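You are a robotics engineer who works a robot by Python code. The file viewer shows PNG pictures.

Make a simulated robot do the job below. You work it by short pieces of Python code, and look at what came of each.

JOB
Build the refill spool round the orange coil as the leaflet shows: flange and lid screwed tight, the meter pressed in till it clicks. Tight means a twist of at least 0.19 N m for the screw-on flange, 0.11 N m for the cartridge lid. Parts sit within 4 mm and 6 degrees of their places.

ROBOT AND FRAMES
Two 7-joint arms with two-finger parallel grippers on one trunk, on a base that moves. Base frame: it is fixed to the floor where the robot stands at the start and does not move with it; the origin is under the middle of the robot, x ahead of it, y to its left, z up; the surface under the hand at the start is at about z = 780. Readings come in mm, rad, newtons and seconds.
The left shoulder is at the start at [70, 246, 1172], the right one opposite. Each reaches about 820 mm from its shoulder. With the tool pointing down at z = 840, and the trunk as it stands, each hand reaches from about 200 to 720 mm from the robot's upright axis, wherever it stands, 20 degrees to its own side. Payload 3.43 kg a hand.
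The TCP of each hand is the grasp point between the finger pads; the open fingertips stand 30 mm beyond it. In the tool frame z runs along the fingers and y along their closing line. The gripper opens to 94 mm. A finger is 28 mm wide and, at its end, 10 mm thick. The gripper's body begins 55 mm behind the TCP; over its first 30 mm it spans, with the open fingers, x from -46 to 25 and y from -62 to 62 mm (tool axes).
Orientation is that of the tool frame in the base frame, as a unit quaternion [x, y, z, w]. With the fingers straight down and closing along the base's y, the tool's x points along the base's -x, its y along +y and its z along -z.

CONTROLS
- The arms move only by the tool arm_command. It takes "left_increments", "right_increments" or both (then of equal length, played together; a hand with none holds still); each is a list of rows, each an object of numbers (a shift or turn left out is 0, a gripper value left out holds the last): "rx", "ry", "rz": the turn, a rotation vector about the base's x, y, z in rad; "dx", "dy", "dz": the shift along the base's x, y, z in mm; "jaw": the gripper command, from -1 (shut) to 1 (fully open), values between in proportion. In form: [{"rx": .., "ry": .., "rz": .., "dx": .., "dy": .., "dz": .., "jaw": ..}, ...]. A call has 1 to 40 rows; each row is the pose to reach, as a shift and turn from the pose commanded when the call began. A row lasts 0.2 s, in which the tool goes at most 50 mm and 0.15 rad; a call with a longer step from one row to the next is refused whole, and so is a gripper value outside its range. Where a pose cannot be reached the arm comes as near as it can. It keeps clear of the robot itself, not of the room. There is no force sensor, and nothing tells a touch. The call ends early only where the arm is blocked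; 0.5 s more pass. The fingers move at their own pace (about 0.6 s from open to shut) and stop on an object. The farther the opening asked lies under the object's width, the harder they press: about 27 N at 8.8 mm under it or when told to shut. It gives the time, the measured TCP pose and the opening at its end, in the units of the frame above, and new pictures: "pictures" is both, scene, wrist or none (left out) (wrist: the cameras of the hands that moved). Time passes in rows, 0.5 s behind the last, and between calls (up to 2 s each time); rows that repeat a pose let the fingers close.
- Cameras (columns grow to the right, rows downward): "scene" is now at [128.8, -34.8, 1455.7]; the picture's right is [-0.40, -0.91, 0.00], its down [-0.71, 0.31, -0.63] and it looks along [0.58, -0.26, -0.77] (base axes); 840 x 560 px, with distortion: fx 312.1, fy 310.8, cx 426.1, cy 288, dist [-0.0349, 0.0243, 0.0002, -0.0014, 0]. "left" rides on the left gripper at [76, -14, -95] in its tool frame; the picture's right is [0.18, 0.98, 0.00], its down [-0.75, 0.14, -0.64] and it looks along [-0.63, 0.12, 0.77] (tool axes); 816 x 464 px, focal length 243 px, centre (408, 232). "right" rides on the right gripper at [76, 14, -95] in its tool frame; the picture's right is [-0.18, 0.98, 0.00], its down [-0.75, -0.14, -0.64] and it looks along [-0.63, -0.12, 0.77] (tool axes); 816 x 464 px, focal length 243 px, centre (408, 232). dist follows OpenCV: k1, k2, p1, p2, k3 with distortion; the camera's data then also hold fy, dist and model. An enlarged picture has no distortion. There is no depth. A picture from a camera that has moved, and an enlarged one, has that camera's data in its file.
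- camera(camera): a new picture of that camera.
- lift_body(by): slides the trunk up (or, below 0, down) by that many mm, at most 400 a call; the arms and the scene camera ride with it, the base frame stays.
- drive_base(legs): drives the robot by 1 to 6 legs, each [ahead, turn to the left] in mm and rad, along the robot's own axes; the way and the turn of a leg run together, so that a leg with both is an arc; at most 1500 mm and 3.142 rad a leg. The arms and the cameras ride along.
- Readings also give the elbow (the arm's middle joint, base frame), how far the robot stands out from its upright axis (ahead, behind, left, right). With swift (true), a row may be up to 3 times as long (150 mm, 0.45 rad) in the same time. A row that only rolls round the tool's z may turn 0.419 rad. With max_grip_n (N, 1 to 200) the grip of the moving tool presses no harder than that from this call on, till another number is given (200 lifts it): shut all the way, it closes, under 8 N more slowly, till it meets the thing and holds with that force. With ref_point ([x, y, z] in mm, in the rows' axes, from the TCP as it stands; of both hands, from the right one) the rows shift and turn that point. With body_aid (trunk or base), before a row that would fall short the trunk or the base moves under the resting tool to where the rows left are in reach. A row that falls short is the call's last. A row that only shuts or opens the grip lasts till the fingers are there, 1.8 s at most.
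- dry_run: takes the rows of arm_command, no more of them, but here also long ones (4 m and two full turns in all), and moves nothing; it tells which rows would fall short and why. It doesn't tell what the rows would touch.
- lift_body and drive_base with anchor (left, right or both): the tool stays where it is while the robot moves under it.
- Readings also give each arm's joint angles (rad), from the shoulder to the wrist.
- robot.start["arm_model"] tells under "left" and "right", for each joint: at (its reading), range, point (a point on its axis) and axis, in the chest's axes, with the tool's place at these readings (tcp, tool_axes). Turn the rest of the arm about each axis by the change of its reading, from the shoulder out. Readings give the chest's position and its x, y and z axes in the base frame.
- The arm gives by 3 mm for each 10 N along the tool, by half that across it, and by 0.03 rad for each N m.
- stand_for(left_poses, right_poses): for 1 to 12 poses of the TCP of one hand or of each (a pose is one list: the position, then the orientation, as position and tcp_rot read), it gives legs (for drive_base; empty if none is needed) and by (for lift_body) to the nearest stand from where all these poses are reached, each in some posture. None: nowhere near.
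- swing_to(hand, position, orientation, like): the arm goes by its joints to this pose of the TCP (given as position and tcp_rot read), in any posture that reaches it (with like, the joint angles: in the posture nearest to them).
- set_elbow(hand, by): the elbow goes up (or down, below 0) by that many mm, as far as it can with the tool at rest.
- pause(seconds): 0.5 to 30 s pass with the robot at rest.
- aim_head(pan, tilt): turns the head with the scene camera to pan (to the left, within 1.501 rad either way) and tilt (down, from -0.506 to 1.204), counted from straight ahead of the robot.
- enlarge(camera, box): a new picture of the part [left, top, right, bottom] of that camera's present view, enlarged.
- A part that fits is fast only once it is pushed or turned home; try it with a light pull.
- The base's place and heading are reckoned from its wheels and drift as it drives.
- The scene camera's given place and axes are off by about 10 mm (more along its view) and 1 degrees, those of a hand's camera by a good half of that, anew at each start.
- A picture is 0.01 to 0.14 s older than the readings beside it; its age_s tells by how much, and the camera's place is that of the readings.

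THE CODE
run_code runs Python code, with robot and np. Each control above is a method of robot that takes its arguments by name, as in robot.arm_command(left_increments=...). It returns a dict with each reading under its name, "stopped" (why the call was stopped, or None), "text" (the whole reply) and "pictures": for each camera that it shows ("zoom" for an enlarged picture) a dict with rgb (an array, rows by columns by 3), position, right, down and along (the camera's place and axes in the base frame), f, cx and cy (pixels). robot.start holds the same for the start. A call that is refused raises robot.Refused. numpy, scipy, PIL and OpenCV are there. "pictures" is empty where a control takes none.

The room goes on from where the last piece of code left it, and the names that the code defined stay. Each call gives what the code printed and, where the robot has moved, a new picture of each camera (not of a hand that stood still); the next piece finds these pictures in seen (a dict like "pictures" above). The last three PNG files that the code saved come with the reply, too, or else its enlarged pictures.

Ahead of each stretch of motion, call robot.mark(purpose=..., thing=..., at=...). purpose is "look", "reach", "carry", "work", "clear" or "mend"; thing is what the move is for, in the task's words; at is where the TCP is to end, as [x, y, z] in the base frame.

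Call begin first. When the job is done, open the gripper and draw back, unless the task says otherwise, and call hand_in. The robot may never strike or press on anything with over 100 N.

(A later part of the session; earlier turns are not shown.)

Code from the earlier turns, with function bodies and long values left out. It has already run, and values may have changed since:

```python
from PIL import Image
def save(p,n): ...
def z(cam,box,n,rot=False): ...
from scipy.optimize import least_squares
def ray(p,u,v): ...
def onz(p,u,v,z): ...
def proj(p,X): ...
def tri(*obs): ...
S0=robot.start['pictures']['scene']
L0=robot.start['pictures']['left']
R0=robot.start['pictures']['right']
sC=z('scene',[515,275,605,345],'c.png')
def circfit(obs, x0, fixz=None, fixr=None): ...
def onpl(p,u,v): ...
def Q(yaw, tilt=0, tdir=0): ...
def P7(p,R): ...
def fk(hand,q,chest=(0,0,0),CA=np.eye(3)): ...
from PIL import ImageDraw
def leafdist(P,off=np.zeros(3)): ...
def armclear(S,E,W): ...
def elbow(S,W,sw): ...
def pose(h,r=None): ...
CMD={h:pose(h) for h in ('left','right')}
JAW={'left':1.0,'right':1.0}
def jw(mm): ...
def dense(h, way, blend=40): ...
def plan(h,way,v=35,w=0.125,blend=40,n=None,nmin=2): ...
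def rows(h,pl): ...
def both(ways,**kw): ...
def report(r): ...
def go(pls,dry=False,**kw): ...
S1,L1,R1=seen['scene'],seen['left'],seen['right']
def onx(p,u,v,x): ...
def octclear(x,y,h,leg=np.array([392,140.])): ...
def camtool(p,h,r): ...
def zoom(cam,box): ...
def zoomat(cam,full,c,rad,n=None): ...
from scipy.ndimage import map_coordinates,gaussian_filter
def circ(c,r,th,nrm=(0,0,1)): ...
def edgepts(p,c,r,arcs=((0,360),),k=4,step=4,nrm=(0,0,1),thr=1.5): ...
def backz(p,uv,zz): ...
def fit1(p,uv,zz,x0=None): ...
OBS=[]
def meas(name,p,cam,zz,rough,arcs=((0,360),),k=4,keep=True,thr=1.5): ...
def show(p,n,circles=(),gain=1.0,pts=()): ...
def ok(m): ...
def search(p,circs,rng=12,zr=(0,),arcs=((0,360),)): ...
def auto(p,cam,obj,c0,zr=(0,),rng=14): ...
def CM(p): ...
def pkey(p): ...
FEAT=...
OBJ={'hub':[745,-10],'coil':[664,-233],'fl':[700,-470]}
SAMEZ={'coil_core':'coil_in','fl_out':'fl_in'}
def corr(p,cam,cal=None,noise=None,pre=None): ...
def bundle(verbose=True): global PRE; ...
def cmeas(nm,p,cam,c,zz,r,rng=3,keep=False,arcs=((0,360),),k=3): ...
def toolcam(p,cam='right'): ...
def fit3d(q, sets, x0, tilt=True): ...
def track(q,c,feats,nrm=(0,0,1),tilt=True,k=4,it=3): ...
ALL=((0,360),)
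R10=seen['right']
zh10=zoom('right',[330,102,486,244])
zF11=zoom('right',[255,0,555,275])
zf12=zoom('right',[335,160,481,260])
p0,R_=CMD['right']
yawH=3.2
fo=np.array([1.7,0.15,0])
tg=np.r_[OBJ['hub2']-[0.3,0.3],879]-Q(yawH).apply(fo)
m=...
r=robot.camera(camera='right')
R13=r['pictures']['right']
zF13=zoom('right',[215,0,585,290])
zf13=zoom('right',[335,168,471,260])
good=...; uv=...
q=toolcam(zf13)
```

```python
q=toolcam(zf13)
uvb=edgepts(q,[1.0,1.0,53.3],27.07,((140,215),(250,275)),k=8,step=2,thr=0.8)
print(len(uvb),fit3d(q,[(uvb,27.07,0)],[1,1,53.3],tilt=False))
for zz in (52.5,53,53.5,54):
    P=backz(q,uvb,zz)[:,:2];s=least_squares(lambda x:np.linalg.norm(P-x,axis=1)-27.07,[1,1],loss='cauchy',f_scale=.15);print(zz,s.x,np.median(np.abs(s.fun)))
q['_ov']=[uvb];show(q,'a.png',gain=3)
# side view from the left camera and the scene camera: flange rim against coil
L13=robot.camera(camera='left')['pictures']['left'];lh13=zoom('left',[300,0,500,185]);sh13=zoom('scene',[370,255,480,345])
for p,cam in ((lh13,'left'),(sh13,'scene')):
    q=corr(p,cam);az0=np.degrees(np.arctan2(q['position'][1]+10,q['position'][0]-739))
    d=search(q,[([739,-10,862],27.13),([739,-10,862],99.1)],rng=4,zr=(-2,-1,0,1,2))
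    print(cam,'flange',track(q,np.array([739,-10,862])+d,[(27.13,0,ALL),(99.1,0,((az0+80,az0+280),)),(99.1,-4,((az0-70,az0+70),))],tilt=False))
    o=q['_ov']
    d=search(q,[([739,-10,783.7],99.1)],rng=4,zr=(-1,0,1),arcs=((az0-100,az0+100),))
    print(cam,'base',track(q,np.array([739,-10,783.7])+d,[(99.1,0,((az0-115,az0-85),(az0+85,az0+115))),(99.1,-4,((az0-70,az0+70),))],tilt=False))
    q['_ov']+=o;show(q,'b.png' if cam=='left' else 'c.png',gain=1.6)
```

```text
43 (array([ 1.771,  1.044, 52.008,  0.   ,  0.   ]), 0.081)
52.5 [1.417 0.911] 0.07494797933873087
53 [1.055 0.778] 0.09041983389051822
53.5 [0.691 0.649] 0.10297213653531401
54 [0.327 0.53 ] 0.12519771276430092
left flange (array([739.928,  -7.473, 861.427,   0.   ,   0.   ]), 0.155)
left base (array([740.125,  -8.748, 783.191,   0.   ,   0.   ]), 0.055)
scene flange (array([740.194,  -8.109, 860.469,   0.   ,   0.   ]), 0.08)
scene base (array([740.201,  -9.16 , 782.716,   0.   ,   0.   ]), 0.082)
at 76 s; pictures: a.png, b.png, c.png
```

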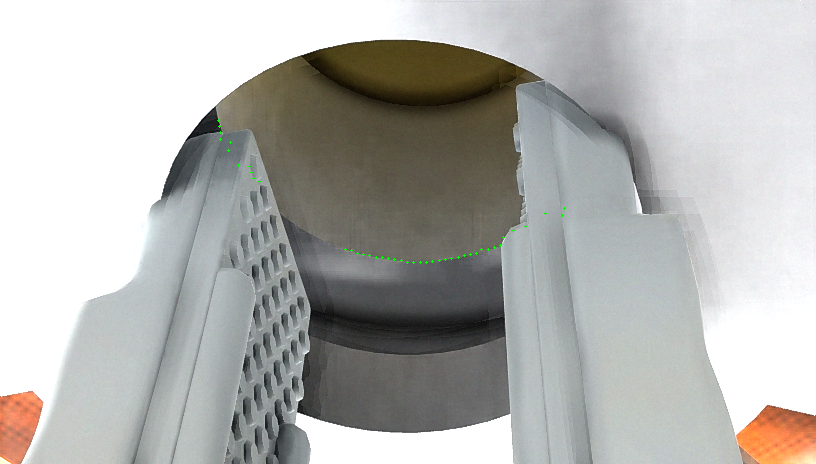

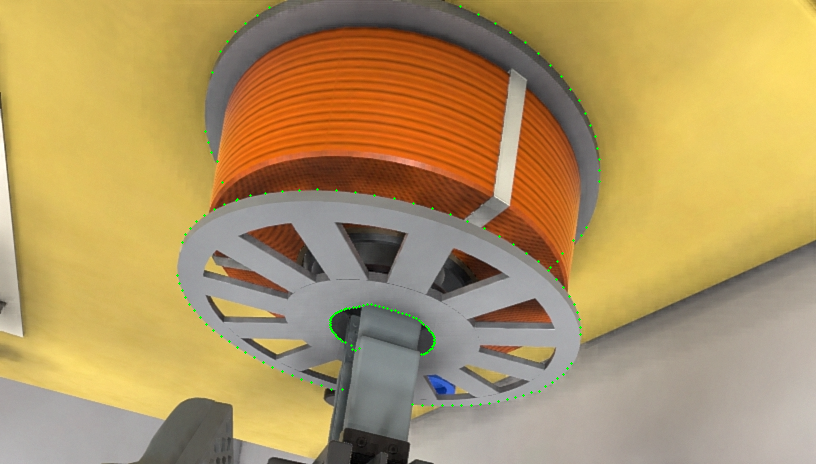

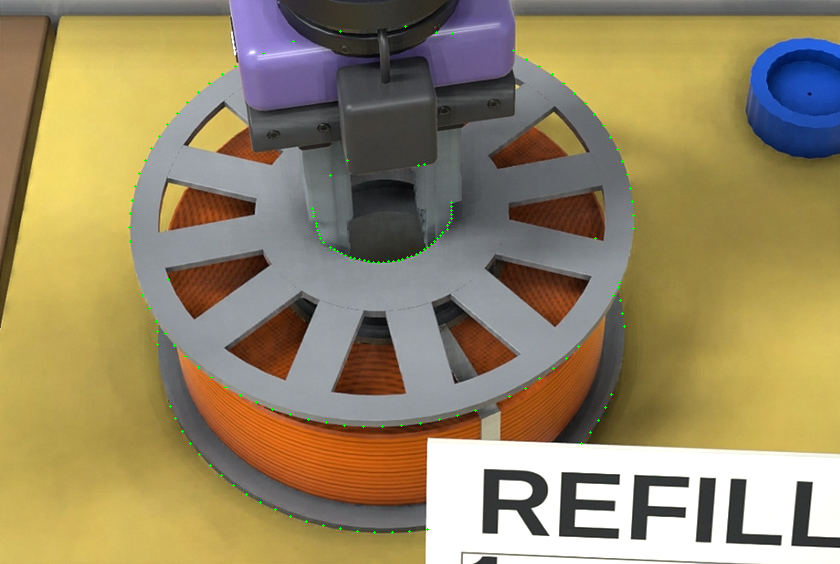

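```python
fo=np.array([1.77,0.18,0])
p0,R_=CMD['right'];AX=(p0+R_.apply(fo))[:2]+[0.1,-1.0];print(AX)
def atax(yaw,zz,off=None): 
    return (np.r_[AX,zz]-Q(yaw).apply(fo if off is None else off),Q(yaw),None)
pl=[atax(3.28,878),atax(3.42,876.5),atax(3.56,875),atax(3.68,873),atax(3.75,871),atax(3.75,869),atax(3.75,867),atax(3.75,865.5),atax(3.75,865)]
m={'right':pl}
if ok(m):
    robot.mark(purpose='carry',thing='screw-on flange',at=[float(x) for x in pl[-1][0]])
    r=go(m)
def spoolstate(zg,name='a.png'):
    Lp=robot.camera(camera='left')['pictures']['left'];lh=zoom('left',[300,0,500,185]);out={}
    q=corr(lh,'left');az0=np.degrees(np.arctan2(q['position'][1]+10,q['position'][0]-739))
    d=search(q,[([740,-9,783.2],99.1)],rng=3,zr=(-1,0,1),arcs=((az0-100,az0+100),))
    b,e=track(q,np.array([740,-9,783.2])+d,[(99.1,0,((az0-115,az0-85),(az0+85,az0+115))),(99.1,-4,((az0-70,az0+70),))],tilt=False);o=q['_ov']
    best=None
    d=search(q,[([b[0],b[1],zg],27.13),([b[0],b[1],zg],99.1),([b[0],b[1],zg],87.2)],rng=1.5,zr=np.arange(-6,6.1,.5))
    f,e2=track(q,np.r_[b[:2],zg]+d,[(27.13,0,ALL),(99.1,0,((az0+80,az0+280),)),(99.1,-4,((az0-70,az0+70),))],tilt=True)
    print('base',b[:3],e,'flange',f,e2,'rel',f[:3]-b[:3]);q['_ov']+=o;show(q,name,gain=1.5);return lh,b,f
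lh14,b14,f14=spoolstate(849)
zf14=zoom('right',[335,130,481,260]);q=toolcam(zf14);print('flange in tool',track(q,[1.7,.1,16.4],[(27.13,0,ALL)]))
```

```text
[738.853 -11.354]
t 80.2 stopped None chest [124.7, 18.7, 1172.1] base [127.4, 17.9, 0.308]
left [708.1 184.8 995.5] err [ 0.391 -0.463  0.282] [-0.001 -0.002  0.004] open 94.0 q [1.735, 0.321, 1.131, 1.121, -0.152, -1.044, -1.014] elbow [361.4, 422.0, 1206.4] clear 331
right [738.4 -11.3 864.6] err [ 1.102  0.918 -0.4  ] [-0.003  0.003  0.003] open 29.4 q [1.977, 0.346, 0.506, 1.375, -0.567, -1.009, -2.644] elbow [543.6, -192.7, 1256.6] clear 125
base [740.196 -10.077 783.175] 0.03 flange [740.111 -10.215 847.364  -0.001   0.002] 0.096 rel [-0.085 -0.138 64.189]
flange in tool (array([ 1.583,  0.154, 16.293,  0.006,  0.   ]), 0.011)
at 82 s; pictures: scene, right, a.png
```

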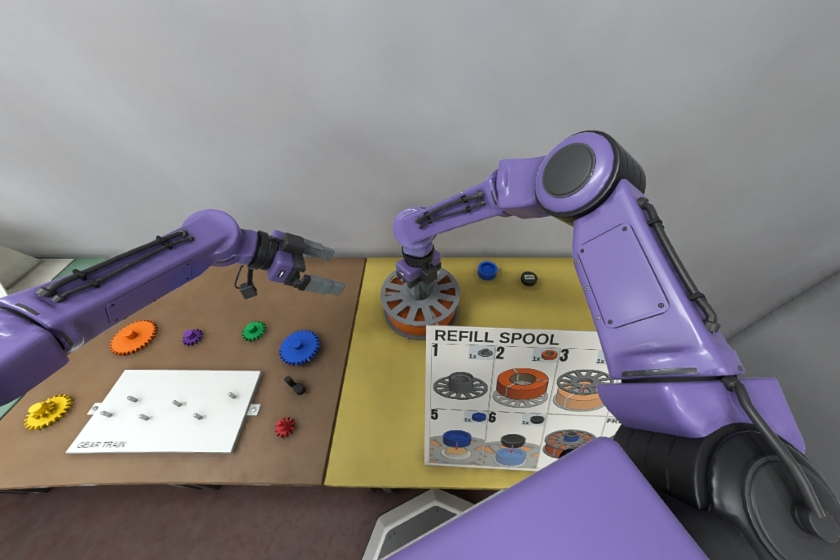

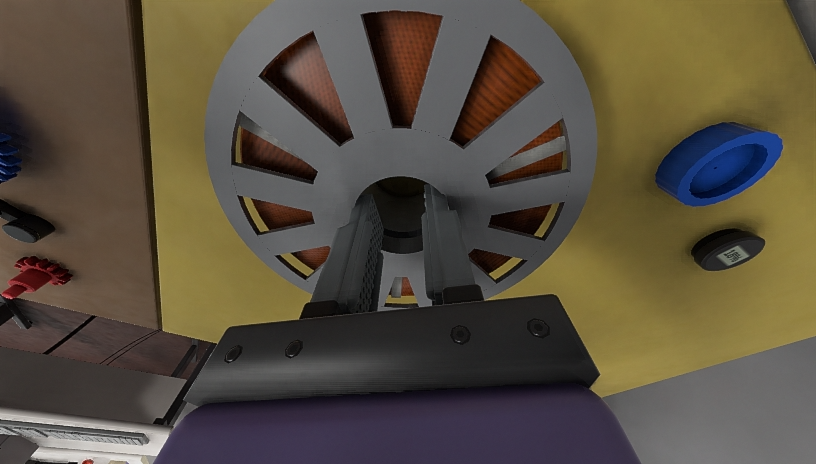

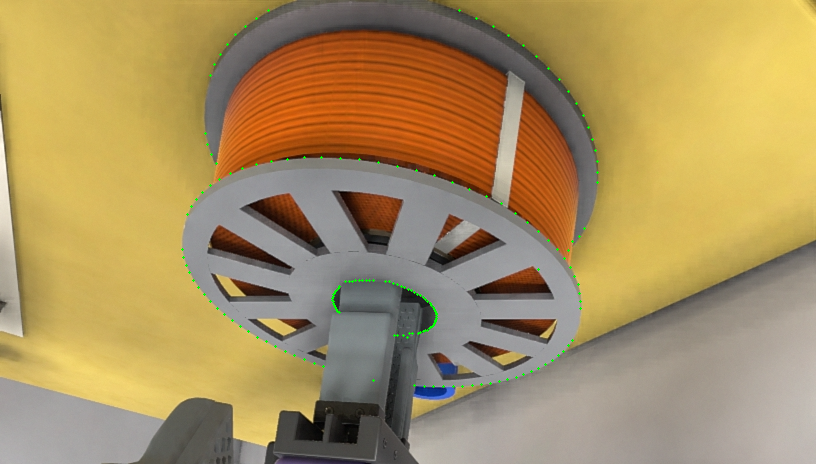

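```python
fo=np.array([1.6,0.16,0])
pl=[atax(3.75,863.5),atax(3.75,861.5),atax(3.75,860),atax(3.75,859)]
robot.mark(purpose='work',thing='screw-on flange',at=[float(x) for x in pl[-1][0]])
r=go({'right':pl})
lh15,b15,f15=spoolstate(843)
zf15=zoom('right',[335,130,481,260]);q=toolcam(zf15);print('flange in tool',track(q,[1.7,.1,16.2],[(27.13,0,ALL)]))
```

```text
t 83.4 stopped None chest [123.0, 18.5, 1171.7] base [127.4, 17.9, 0.308]
left [707.8 185.3 995.3] err [0.091 0.037 0.082] [-0.002 -0.004  0.004] open 94.0 q [1.735, 0.321, 1.131, 1.121, -0.152, -1.044, -1.016] elbow [361.4, 422.0, 1206.4] clear 330
right [738.5 -11.3 864.5] err [1.051 0.837 5.5  ] [-0.003  0.001  0.003] open 29.5 q [1.97, 0.344, 0.508, 1.367, -0.564, -1.012, -2.648] elbow [543.0, -193.7, 1257.0] clear 125
base [739.793  -9.878 783.682] 0.034 flange [739.696 -10.06  847.875  -0.002   0.001] 0.119 rel [-0.097 -0.183 64.192]
flange in tool (array([ 1.631,  0.163, 16.141,  0.007, -0.002]), 0.024)
at 85 s; pictures: scene, a.png
```

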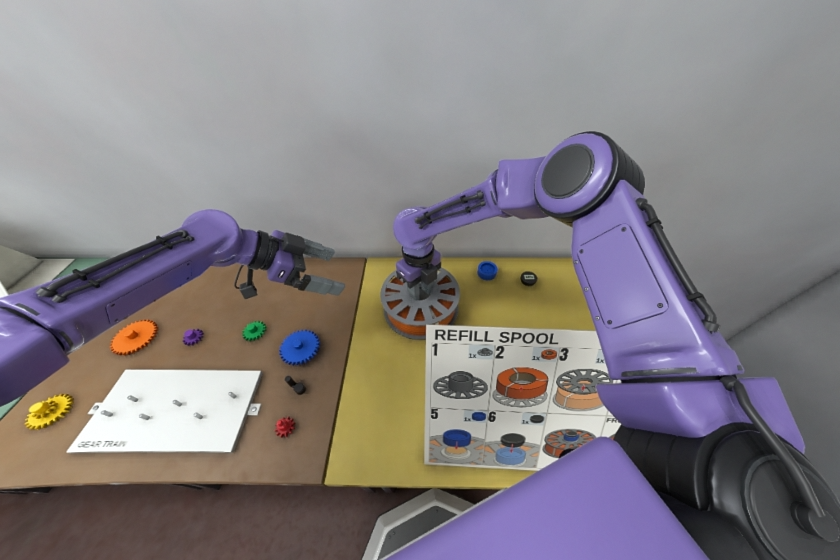

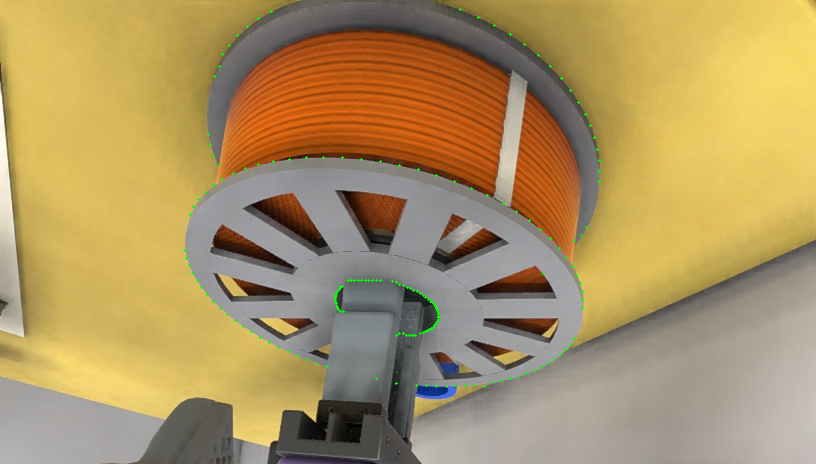

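```python
def turnplan(y0,y1,z0,z1,w=0.28,off=None):
    tot=abs(y1-y0);N=max(2,int(np.ceil(tot/w+1.5)));ta=min(1.5,N/2);vv=1/(N-ta);t=np.arange(1,N+1.)
    u=np.where(t<ta,.5*vv*t*t/ta,np.where(t>N-ta,1-.5*vv*(N-t)**2/ta,vv*(t-ta/2)))
    return [atax(y0+(y1-y0)*a,z0+(z1-z0)*a,off) for a in u]
def turn(y0,y1,z0,z1,thing,w=0.28,off=None):
    pl=turnplan(y0,y1,z0,z1,w,off)
    if not ok({'right':pl}): return None
    robot.mark(purpose='work',thing=thing,at=[float(x) for x in pl[-1][0]])
    try: return go({'right':pl})
    except robot.Refused as e:
        print('refused',e);return go({'right':turnplan(y0,y1,z0,z1,0.145,off)})
r=turn(3.75,0.85,860,858.5,'screw-on flange')
lh16,b16,f16=spoolstate(845)
zf16=zoom('right',[335,130,481,260]);q=toolcam(zf16);print('flange in tool',track(q,[1.7,.1,16.2],[(27.13,0,ALL)]))
```

```text
t 90.6 stopped None chest [123.3, 18.0, 1170.2] base [127.4, 17.9, 0.308]
left [708.3 184.9 995.5] err [ 0.591 -0.363  0.282] [-0.001 -0.002  0.004] open 94.0 q [1.738, 0.323, 1.131, 1.122, -0.15, -1.047, -1.012] elbow [360.3, 423.0, 1206.2] clear 330
right [739.  -10.8 862.6] err [-1.029 -0.542  4.1  ] [ 0.003 -0.001 -0.001] open 29.4 q [2.079, -0.108, -0.031, 1.36, 0.346, -0.836, -0.339] elbow [508.1, -84.2, 1284.9] clear 118
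base [739.733  -9.966 783.556] 0.043 flange [739.595  -9.929 846.052  -0.001   0.001] 0.129 rel [-0.138  0.038 62.496]
flange in tool (array([ 1.308,  0.142, 16.428,  0.005, -0.002]), 0.018)
at 92 s; pictures: scene, right, a.png
```

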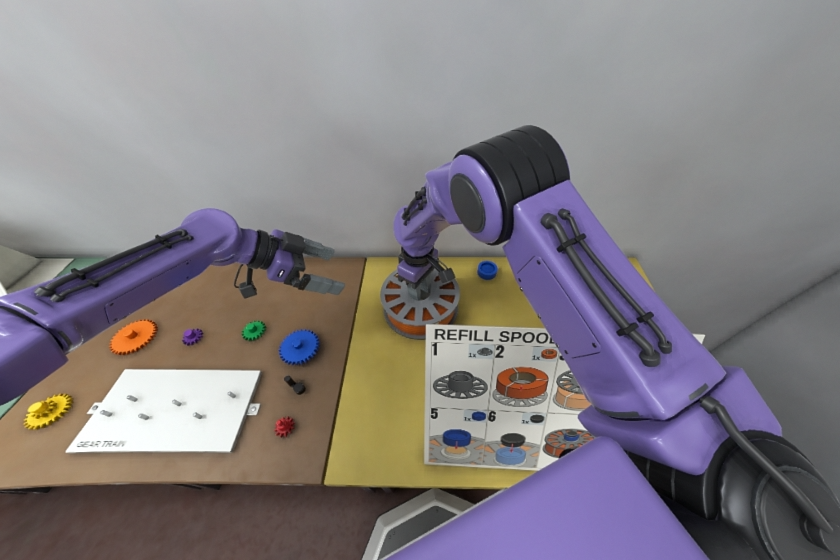

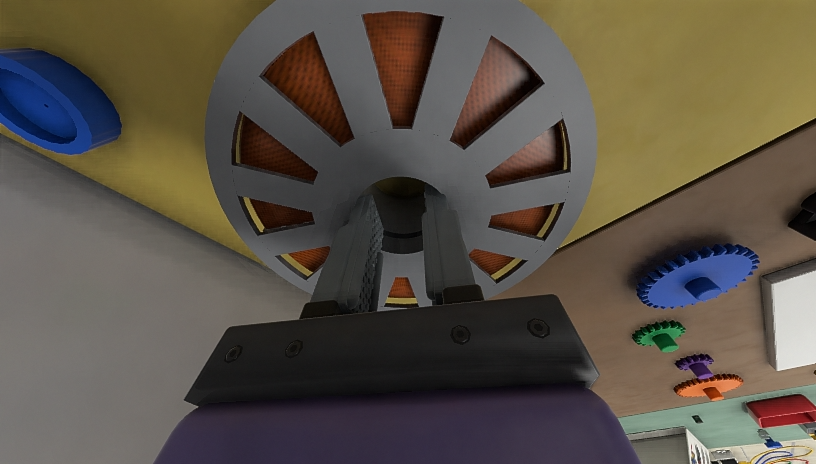

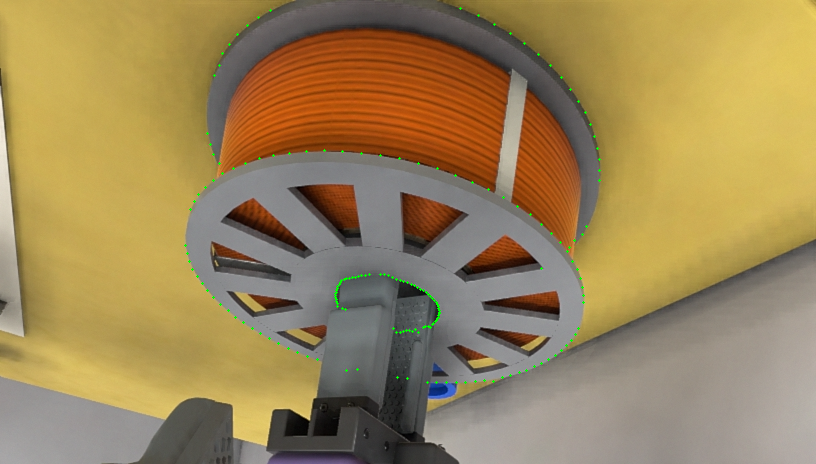

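```python
fo=np.array([1.3,0.15,0])
r=turn(0.85,-2.15,858.5,856.6,'screw-on flange')
lh17,b17,f17=spoolstate(844)
zf17=zoom('right',[335,130,481,260]);q=toolcam(zf17);print('flange in tool',track(q,[1.3,.1,16.2],[(27.13,0,ALL)]))
```

```text
t 97.8 stopped None chest [122.8, 17.3, 1171.6] base [127.4, 17.9, 0.308]
left [708.3 185.4 995.3] err [0.591 0.137 0.082] [-0.003 -0.003  0.006] open 94.0 q [1.735, 0.321, 1.131, 1.121, -0.15, -1.045, -1.014] elbow [365.3, 423.0, 1204.2] clear 329
right [738.9 -10.2 861.6] err [0.884 2.16  5.   ] [-0.004  0.003  0.003] open 29.4 q [2.051, -0.271, -0.218, 1.36, 0.698, -0.881, 2.475] elbow [495.3, -46.6, 1276.5] clear 106
base [739.801  -9.737 783.774] 0.033 flange [739.687  -9.863 844.113  -0.001   0.001] 0.132 rel [-0.114 -0.127 60.339]
flange in tool (array([ 1.483,  0.197, 16.057,  0.009, -0.002]), 0.035)
at 100 s; pictures: scene, right, a.png
```

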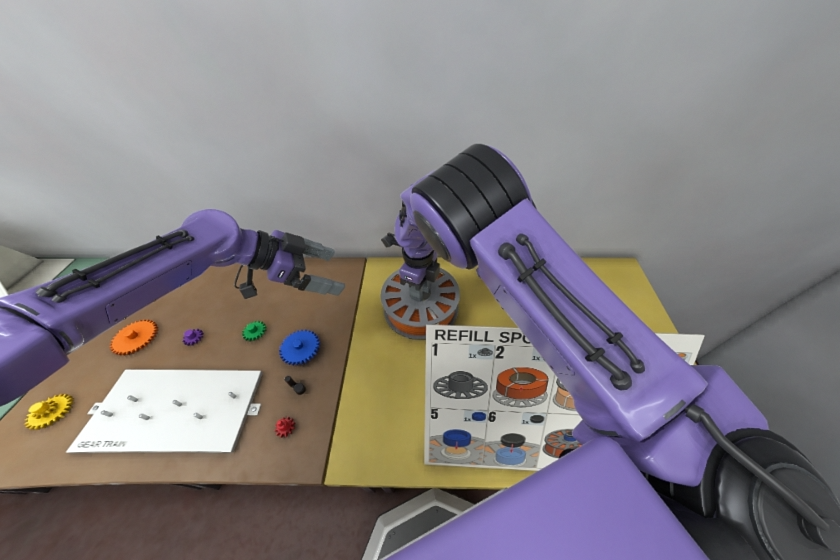

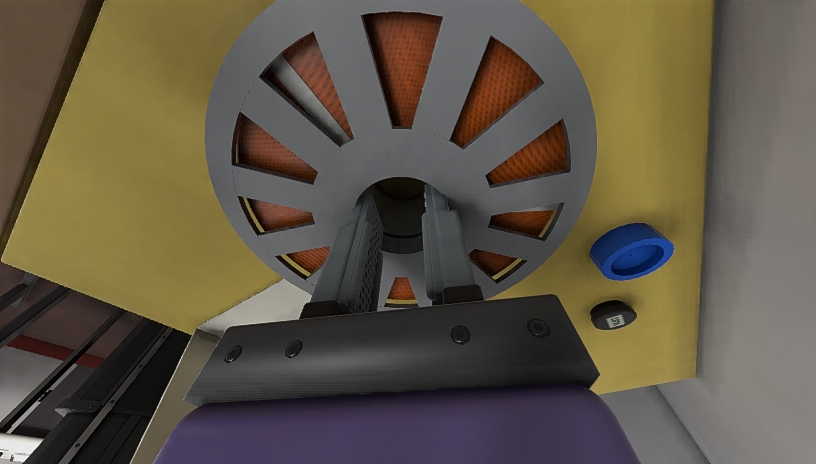

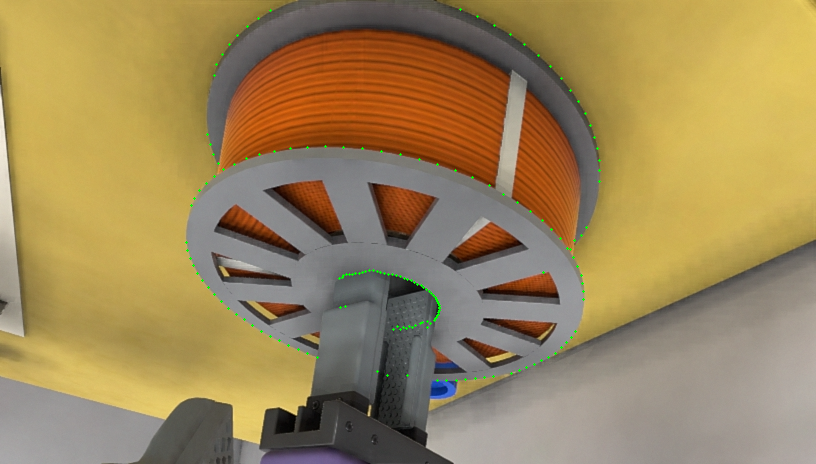

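```python
def wj(t,mm): return (t[0],t[1],jw(mm))
pl=[atax(-2.15,859),atax(-2.15,861.3),wj(atax(-2.15,861.3),16)]
pl+=[wj(t,16) for t in turnplan(-2.15,2.75,861.3,861.3,w=0.40)]
pl+=[wj(atax(2.75,861.3),16),wj(atax(2.75,861.3),45)]
m={'right':pl}
if ok(m):
    robot.mark(purpose='work',thing='screw-on flange',at=[float(x) for x in pl[-1][0]])
    try: r=go(m)
    except robot.Refused as e: print(e)
lh18,b18,f18=spoolstate(844)
zf18=zoom('right',[335,130,481,260]);q=toolcam(zf18);print('flange in tool',track(q,[1.3,.1,16.2],[(27.13,0,ALL)]))
```

```text
right hand would fall short: row 12, 13, 14, 15, 16, 17, 18, 19 (row 12: the arm would meet the robot's body; short by 0.0 mm and 2.426 rad; another posture of the arm reaches the last pose; with body_aid the robot looks for a place from which the rows are in reach)
base [739.796  -9.824 783.686] 0.026 flange [739.675  -9.921 844.076  -0.001   0.001] 0.134 rel [-0.121 -0.097 60.39 ]
flange in tool (array([ 1.398,  0.191, 16.1  ,  0.007, -0.002]), 0.026)
at 103 s; pictures: scene, a.png
```

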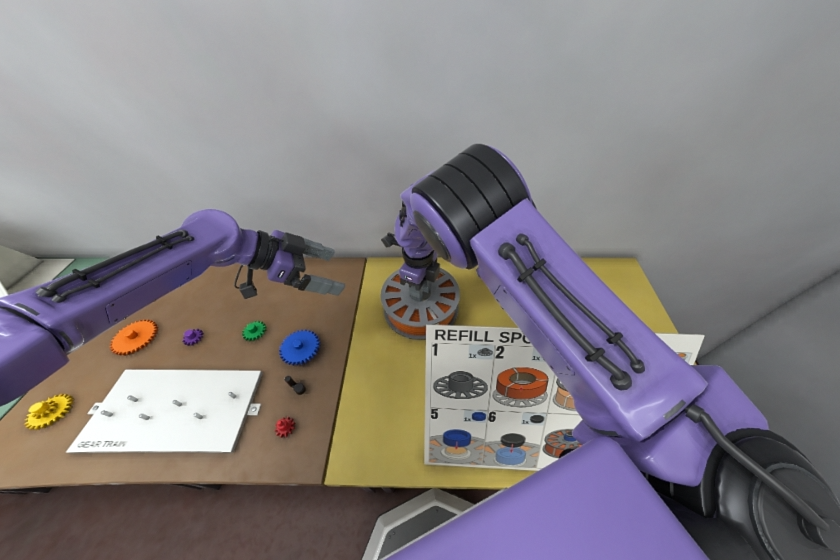

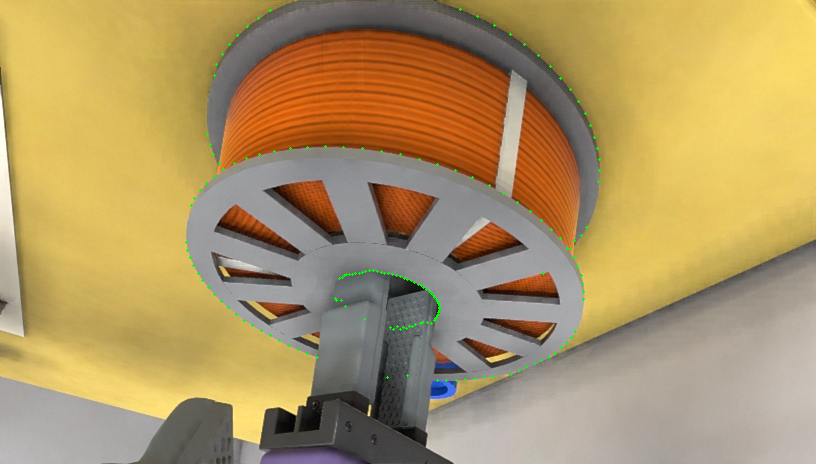

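```python
def rows(h,pl):
    p0,R0_=CMD[h];out=[];prev=np.zeros(3)
    for p,R,j in pl:
        rv=(R*R0_.inv()).as_rotvec();d=p-p0;a=np.linalg.norm(rv)
        if a>1e-6:
            u=rv/a;rv=min((u*(a+2*np.pi*k) for k in (-2,-1,0,1)),key=lambda c:np.linalg.norm(c-prev))
        prev=rv
        row=dict(dx=d[0],dy=d[1],dz=d[2],rx=rv[0],ry=rv[1],rz=rv[2])
        if j is not None and (abs(j-JAW[h])>1e-6 or any('jaw' in o for o in out)): row['jaw']=j
        out.append({k:round(float(x),5) for k,x in row.items()})
    return out
print([r_['rz'] for r_ in rows('right',pl)])
if ok(m):
    robot.mark(purpose='work',thing='screw-on flange',at=[float(x) for x in pl[-1][0]])
    try:
        r=go(m)
        lh18,b18,f18=spoolstate(844)
        zf18=zoom('right',[335,130,481,260]);q=toolcam(zf18);print('flange in tool',track(q,[1.3,.1,16.2],[(27.13,0,ALL)]))
    except robot.Refused as e: print(e)
```

```text
[0.0, 0.0, 0.0, 0.13067, 0.49, 0.882, 1.274, 1.666, 2.058, 2.45, 2.842, 3.234, 3.626, 4.018, 4.41, 4.76933, 4.9, 4.9, 4.9]
t 114.8 stopped None chest [123.1, 18.4, 1171.9] base [127.4, 17.9, 0.308]
left [708.2 185.5 994.5] err [ 0.491  0.237 -0.718] [-0.001 -0.002  0.004] open 94.0 q [1.733, 0.321, 1.131, 1.121, -0.152, -1.044, -1.016] elbow [365.3, 423.0, 1204.2] clear 330
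right [737.5  -9.7 861.2] err [-0.209  1.019 -0.1  ] [-0.002  0.002 -0.001] open 28.5 q [1.902, 0.428, 0.651, 1.367, -0.717, -1.096, -1.538] elbow [548.0, -211.9, 1240.7] clear 113
base [738.398 -10.212 782.626] 0.044 flange [738.349 -10.249 843.011  -0.001   0.001] 0.114 rel [-0.049 -0.036 60.385]
flange in tool (array([ 2.02 , -0.127, 16.873, -0.004, -0.035]), 0.046)
at 117 s; pictures: scene, right, a.png
```

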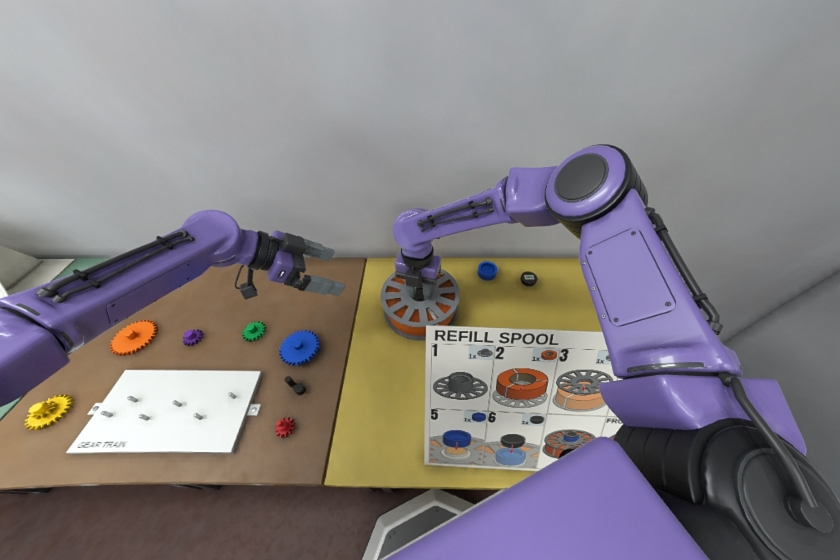

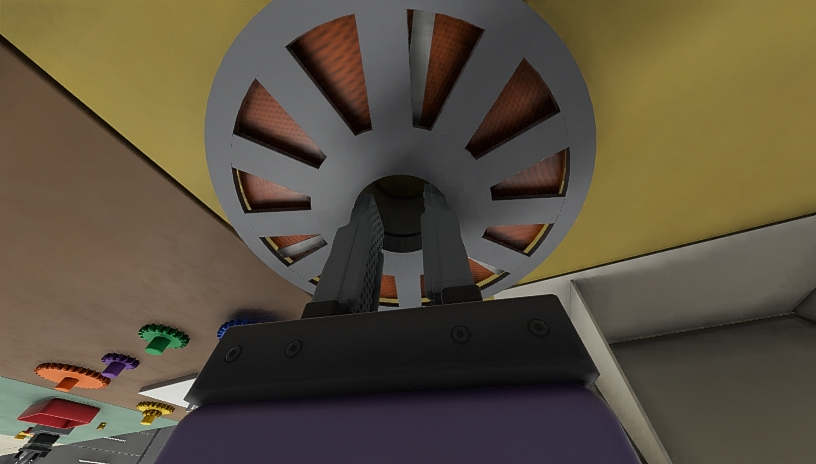

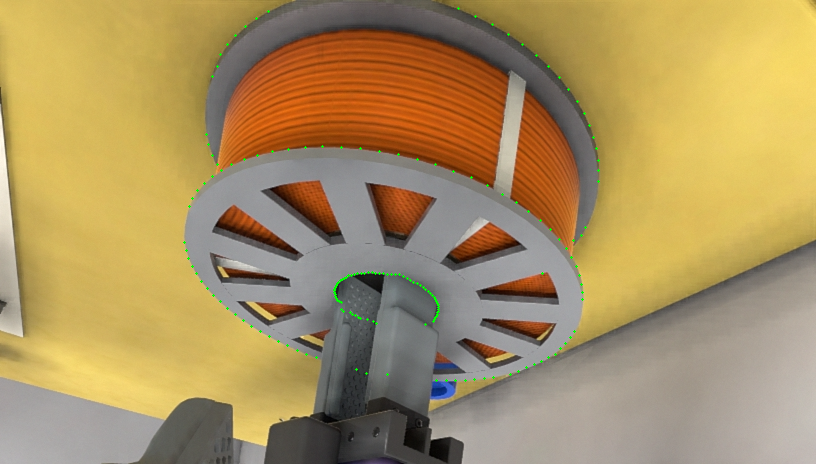

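```python
def phases(lh,b,f):
    q=corr(lh,'left');g=gaussian_filter(np.asarray(lh['rgb'],float),(1,1,0))
    def samp(c,r,th):
        uv=proj(q,circ(c,r,th));return np.stack([map_coordinates(g[...,k],[uv[:,1],uv[:,0]],order=1) for k in range(3)],1)
    th=np.radians(np.arange(15,195,.1));ph=[]
    for r_ in (72,76,80):
        s=samp(f[:3]-[0,0,2],r_,th);o=np.clip((s[:,0]-s[:,2])/(s.sum(1)+1),0,.15);ph.append(np.sum(o*np.exp(12j*th)))
    fl=np.degrees(np.angle(sum(ph)))/12
    th=np.radians(np.arange(30,180,.05));st=[]
    for zz in (18,28,38):
        s=samp(b[:3]+[0,0,zz],89.7,th);wht=(s[:,2]>0.6*s[:,0])&(s[:,2]>50);st.append(np.degrees(th[wht].mean()) if wht.any() else np.nan)
    print('flange windows phase %.2f deg (mod 30), strap %.2f deg'%(fl,np.nanmean(st)));return fl,np.nanmean(st)
for a_ in ((lh15,b15,f15),(lh16,b16,f16),(lh17,b17,f17),(lh18,b18,f18)): phases(*a_)
fo=np.array([1.4,0.15,0])
pl=[atax(2.75,859.5),atax(2.70,857.8)]+turnplan(2.70,-0.45,857,854.5)
if ok({'right':pl}):
    robot.mark(purpose='work',thing='screw-on flange',at=[float(x) for x in pl[-1][0]])
    r=go({'right':pl})
    lh19,b19,f19=spoolstate(842);phases(lh19,b19,f19)
```

```text
flange windows phase -7.24 deg (mod 30), strap 86.41 deg
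flange windows phase 6.36 deg (mod 30), strap 86.80 deg
flange windows phase -14.95 deg (mod 30), strap 89.24 deg
flange windows phase -14.73 deg (mod 30), strap 89.13 deg
t 122.3 stopped None chest [121.8, 18.4, 1170.8] base [127.4, 17.9, 0.308]
left [706.5 185.1 996.7] err [-1.209 -0.163  1.482] [-0.003 -0.003  0.006] open 94.0 q [1.737, 0.323, 1.131, 1.122, -0.15, -1.045, -1.012] elbow [361.6, 422.0, 1204.1] clear 330
right [740.  -10.3 859.5] err [-0.048  1.798  5.   ] [ 0.002 -0.002  0.007] open 28.7 q [2.066, -0.033, 0.045, 1.354, 0.182, -0.826, 1.047] elbow [517.7, -102.3, 1282.3] clear 119
base [740.056 -10.015 783.475] 0.021 flange [740.043  -9.796 842.012   0.001  -0.   ] 0.106 rel [-0.014  0.218 58.537]
flange windows phase 12.39 deg (mod 30), strap 90.85 deg
at 123 s; pictures: scene, right, a.png
```

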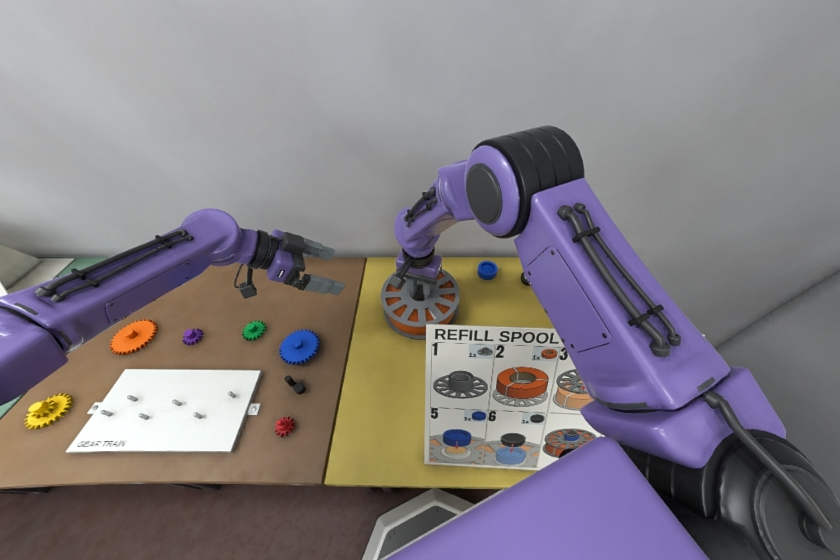

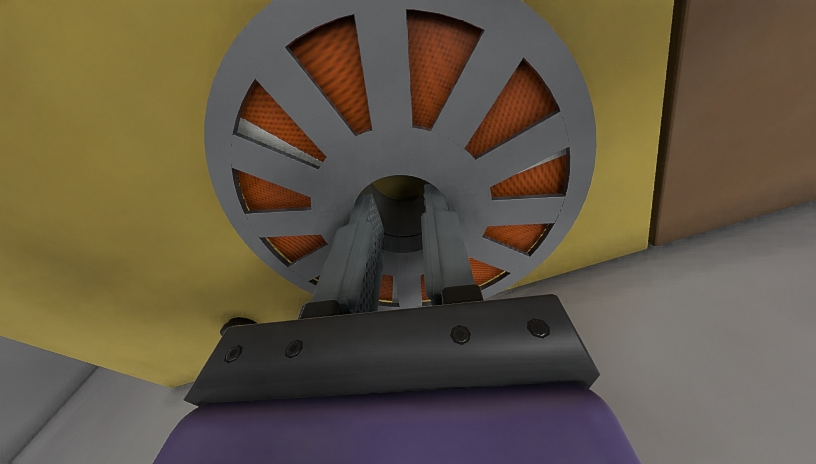

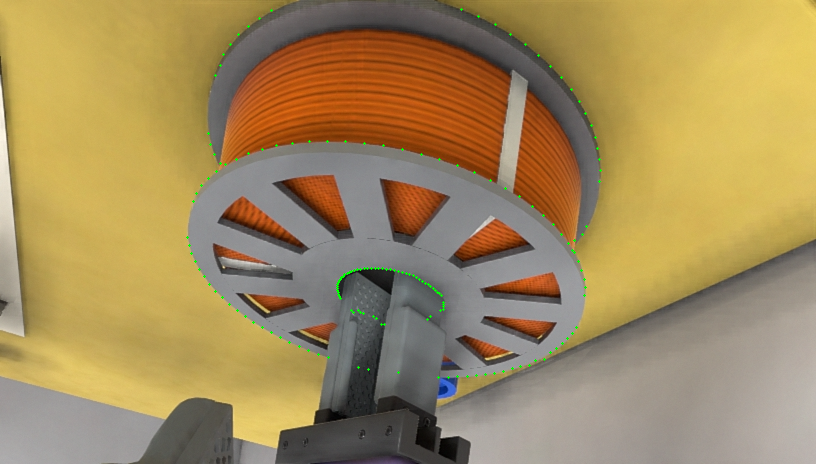

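```python
def phases(lh,b,f):
    q=corr(lh,'left');g=gaussian_filter(np.asarray(lh['rgb'],float),(1,1,0))
    def samp(c,r,th):
        uv=proj(q,circ(c,r,th));return np.stack([map_coordinates(g[...,k],[uv[:,1],uv[:,0]],order=1) for k in range(3)],1)
    th=np.radians(np.arange(15,195,.1));ph=[]
    for r_ in (72,76,80):
        s=samp(f[:3]-[0,0,2],r_,th);o=np.clip((s[:,0]-s[:,2])/(s.sum(1)+1),0,.15);ph.append(np.sum(o*np.exp(12j*th)))
    fl=np.degrees(np.angle(sum(ph)))/12
    th=np.radians(np.arange(40,170,.05));st=[]
    for zz in (8,14,20):
        s=samp(b[:3]+[0,0,zz],89.7,th);wht=(s[:,2]>0.6*s[:,0])&(s[:,2]>50);st.append(np.degrees(np.median(th[wht])) if wht.any() else np.nan)
    print('flange windows phase %.2f deg (mod 30), strap %.2f deg'%(fl,np.nanmean(st)));return fl,np.nanmean(st)
for a_ in ((lh15,b15,f15),(lh17,b17,f17),(lh19,b19,f19)): phases(*a_)
r=turn(-0.45,-1.35,854.2,853.2,'screw-on flange',w=0.12)
lh20,b20,f20=spoolstate(842);phases(lh20,b20,f20)
```

```text
flange windows phase -7.24 deg (mod 30), strap 79.25 deg
flange windows phase -14.95 deg (mod 30), strap 79.23 deg
flange windows phase 12.39 deg (mod 30), strap 79.20 deg
t 127.5 stopped None chest [122.2, 18.3, 1171.0] base [127.4, 17.9, 0.308]
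left [706.9 185.  996.5] err [-0.809 -0.263  1.282] [-0.003 -0.003  0.006] open 94.0 q [1.724, 0.328, 1.154, 1.122, -0.176, -1.052, -0.998] elbow [361.8, 425.3, 1203.9] clear 330
right [739.4 -11.  859.3] err [0.387 1.753 6.1  ] [ 0.002 -0.007  0.015] open 29.4 q [2.068, -0.159, -0.091, 1.365, 0.454, -0.826, 1.777] elbow [505.0, -73.4, 1281.8] clear 112
base [739.861  -9.873 783.686] 0.043 flange [739.795  -9.812 841.83    0.      0.   ] 0.119 rel [-0.066  0.061 58.144]
flange windows phase -6.82 deg (mod 30), strap 47.14 deg
at 128 s; pictures: scene, right, a.png
```

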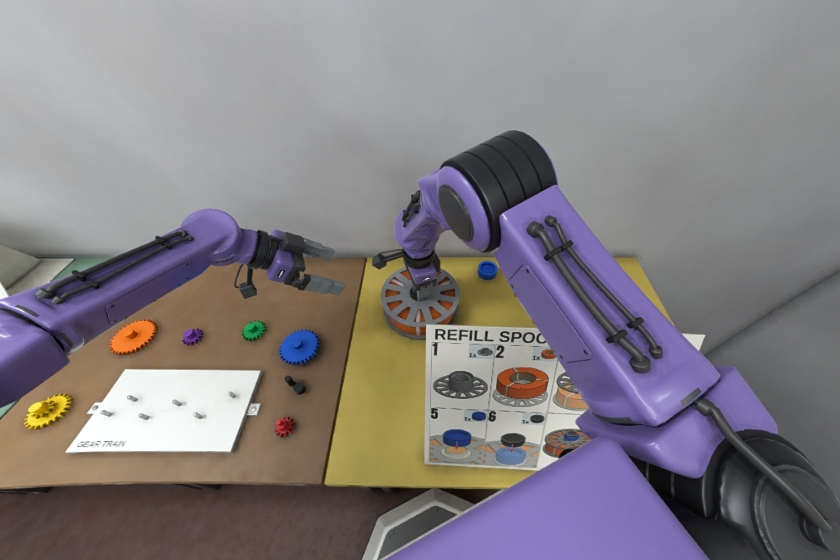

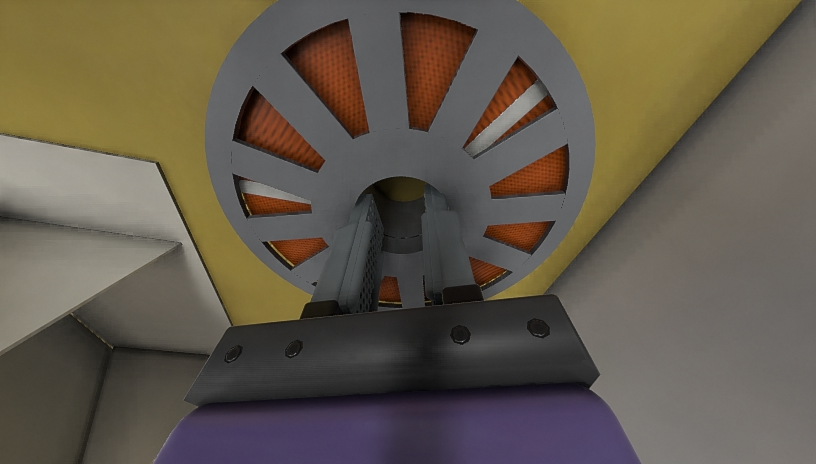

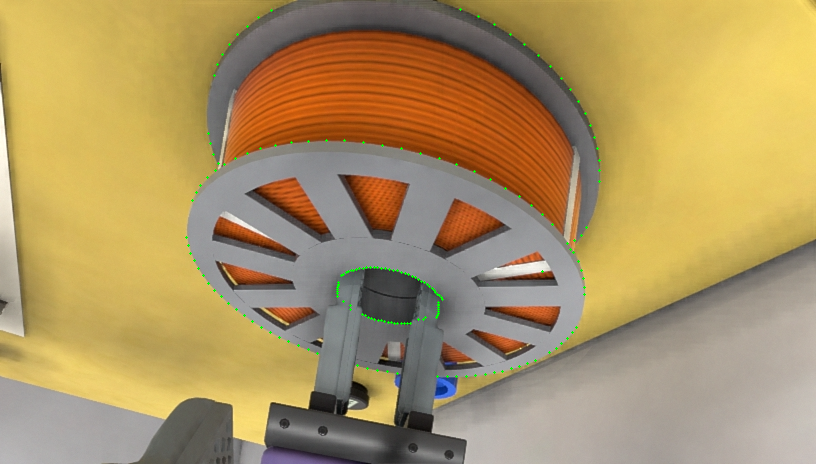

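```python
def toolphase(zt,name=None):
    zF=zoom('right',[215,0,585,290]);q=toolcam(zF)
    c,e=track(q,[1.4,.1,zt],[(27.13,0,((-60,60),(160,200))),(99.1,0,((70,115),(245,290)))],tilt=False,k=5)
    g=gaussian_filter(np.asarray(zF['rgb'],float),(.7,.7,0))
    def samp(c,r,th):
        uv=proj(q,circ(c,r,th));return np.stack([map_coordinates(g[...,k],[uv[:,1],uv[:,0]],order=1) for k in range(3)],1)
    th=np.radians(np.arange(-105,105,.02));ph=0
    for r_ in (64,70,76):
        s=samp(c[:3],r_,th);o=(s[:,0]-s[:,2])/(s.sum(1)+1)>0.08;ph+=np.sum(o*np.exp(12j*th))
    st=[]
    for r_ in (66,72,78):
        s=samp(c[:3]+[0,0,5],r_,th);wht=(s.min(1)>1.25*np.median(s[:,2][(s[:,0]-s[:,2])<5]))
        lab=np.split(np.where(wht)[0],np.where(np.diff(np.where(wht)[0])>3)[0]+1);st.append([(round(np.degrees(th[l[0]]),2),round(np.degrees(th[l[-1]]),2)) for l in lab if len(l)>60])
    print('centre',c[:3],'windows phase %.2f'%(np.degrees(np.angle(ph))/12),'straps',[[tuple(map(float,x)) for x in s_] for s_ in st])
    if name: show(q,name,gain=1.5)
    return zF
zF20=toolphase(16.3,'b.png')
pl=[atax(-1.36,855.5),atax(-1.38,858),atax(-1.42,859.2),atax(-1.47,859.2),atax(-1.52,859.2),atax(-1.55,859.2)]
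robot.mark(purpose='work',thing='screw-on flange',at=[float(x) for x in pl[-1][0]])
r=go({'right':pl})
zF21=toolphase(16.3,'c.png');ref21=zoom('right',[60,100,330,330])
lh21,b21,f21=spoolstate(842);phases(lh21,b21,f21)
```

```text
centre [ 1.165 -0.638 17.049] windows phase -9.90 straps [[(-70.04, -65.64), (50.26, 56.68)], [(-69.84, -64.88), (50.46, 56.44)], [(-69.64, -64.04), (50.64, 56.22)]]
t 132.0 stopped None chest [123.4, 18.9, 1170.6] base [127.4, 17.9, 0.308]
left [708.7 185.7 995.7] err [0.991 0.437 0.482] [-0.001 -0.002  0.004] open 94.0 q [1.724, 0.328, 1.154, 1.122, -0.176, -1.052, -0.997] elbow [361.8, 425.3, 1203.9] clear 331
right [739.  -11.1 859.3] err [0.268 1.657 0.1  ] [ 0.001 -0.007  0.002] open 29.5 q [2.073, -0.188, -0.12, 1.375, 0.518, -0.831, 1.951] elbow [501.8, -67.7, 1279.7] clear 111
centre [ 1.151 -0.637 17.061] windows phase -9.92 straps [[(-70.06, -65.66), (50.22, 56.42)], [(-69.82, -64.84), (50.26, 56.4)], [(-69.62, -64.06), (50.58, 56.2)]]
base [739.561 -10.302 782.964] 0.036 flange [739.446 -10.258 841.196  -0.001   0.   ] 0.123 rel [-0.115  0.045 58.232]
flange windows phase 10.84 deg (mod 30), strap 159.42 deg
at 134 s; pictures: scene, right, b.png, c.png, a.png
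```

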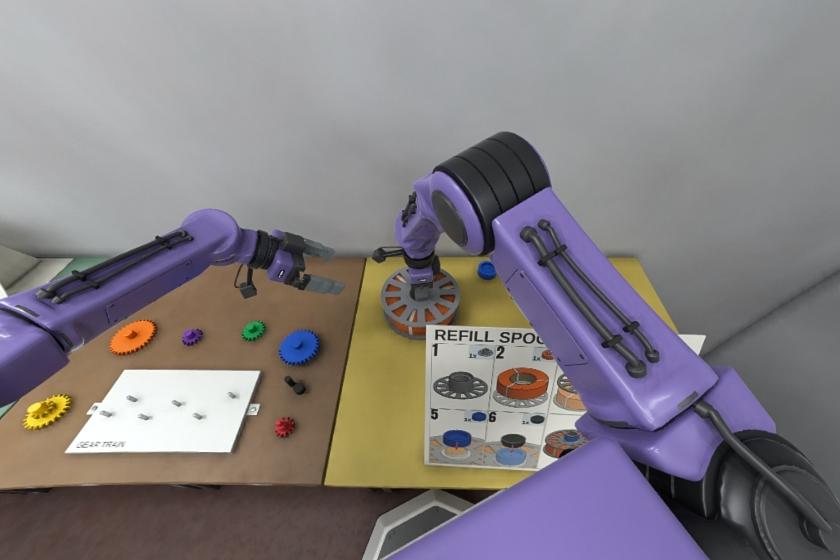

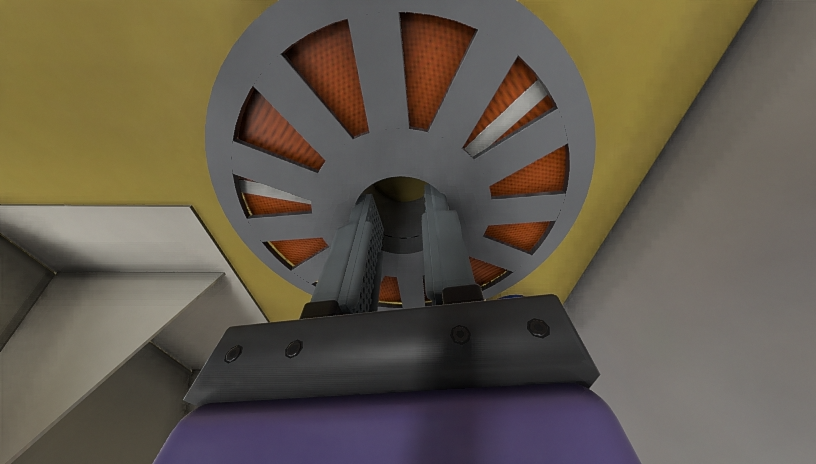

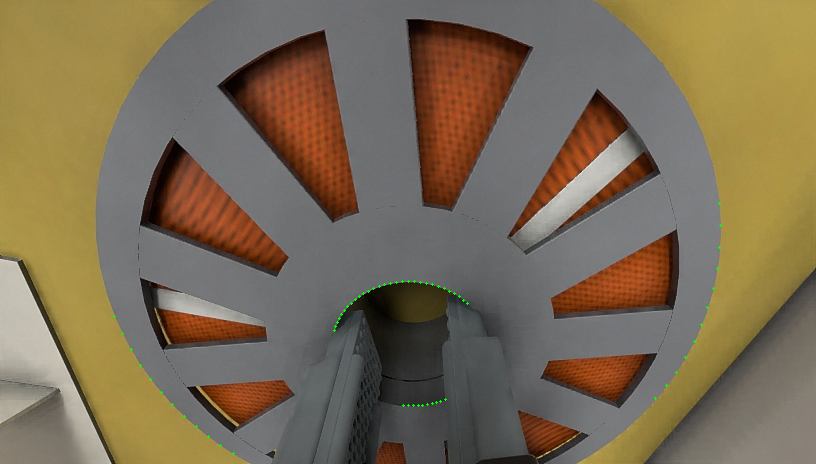

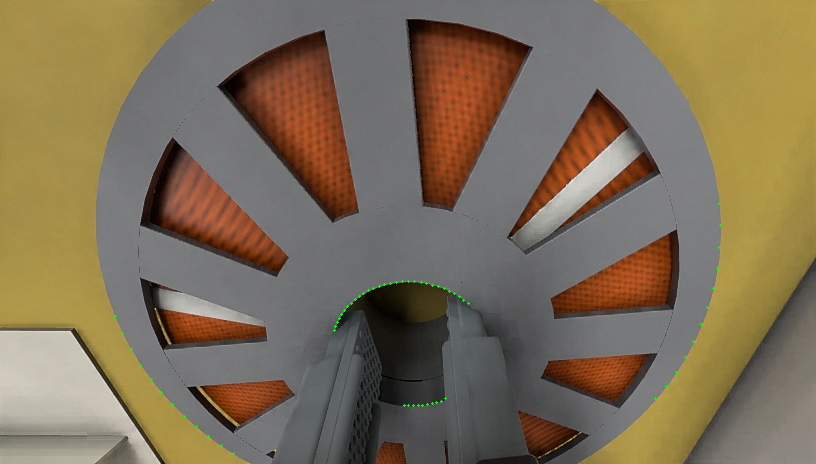

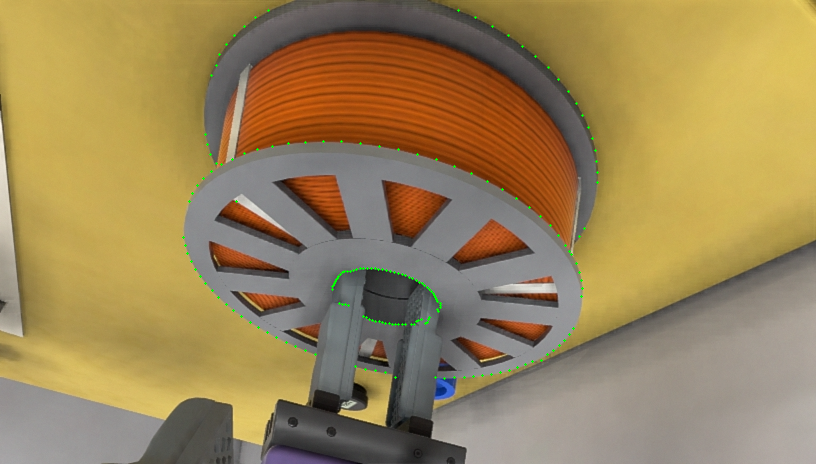

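```python
sg=zoom('scene',[360,195,480,310]);q=corr(sg,'scene')
tp,Rr=pose('right')
im=Image.fromarray(np.clip(np.asarray(sg['rgb'],float)*1.5,0,255).astype('uint8'));dr=ImageDraw.Draw(im)
for xx in (-60,-46,0,25,60,100):
    uv=proj(q,tp+Rr.apply([[xx,0,zz] for zz in (-55,-85,-115,-145,-190)]))
    for u,v in uv: dr.ellipse([u-2,v-2,u+2,v+2],fill='red')
    dr.text(tuple(uv[0]+[0,5]),str(xx),fill='lime')
im.save('a.png')
# cartridge
sC['_pre']=True
for p in (R0,R1,S0,L0,L1,S1): p['_pre']=True
qs=corr(sC,'scene');q0=corr(R0,'right');q1_=corr(R1,'right')
Image.fromarray(np.asarray(R1['rgb'])[45:120,235:310].astype('uint8')).resize((750,750),Image.BICUBIC).save('b.png')
Image.fromarray(np.asarray(R0['rgb'])[125:200,235:310].astype('uint8')).resize((750,750),Image.BICUBIC).save('c.png')
```

```text
at 136 s; pictures: a.png, b.png, c.png
```

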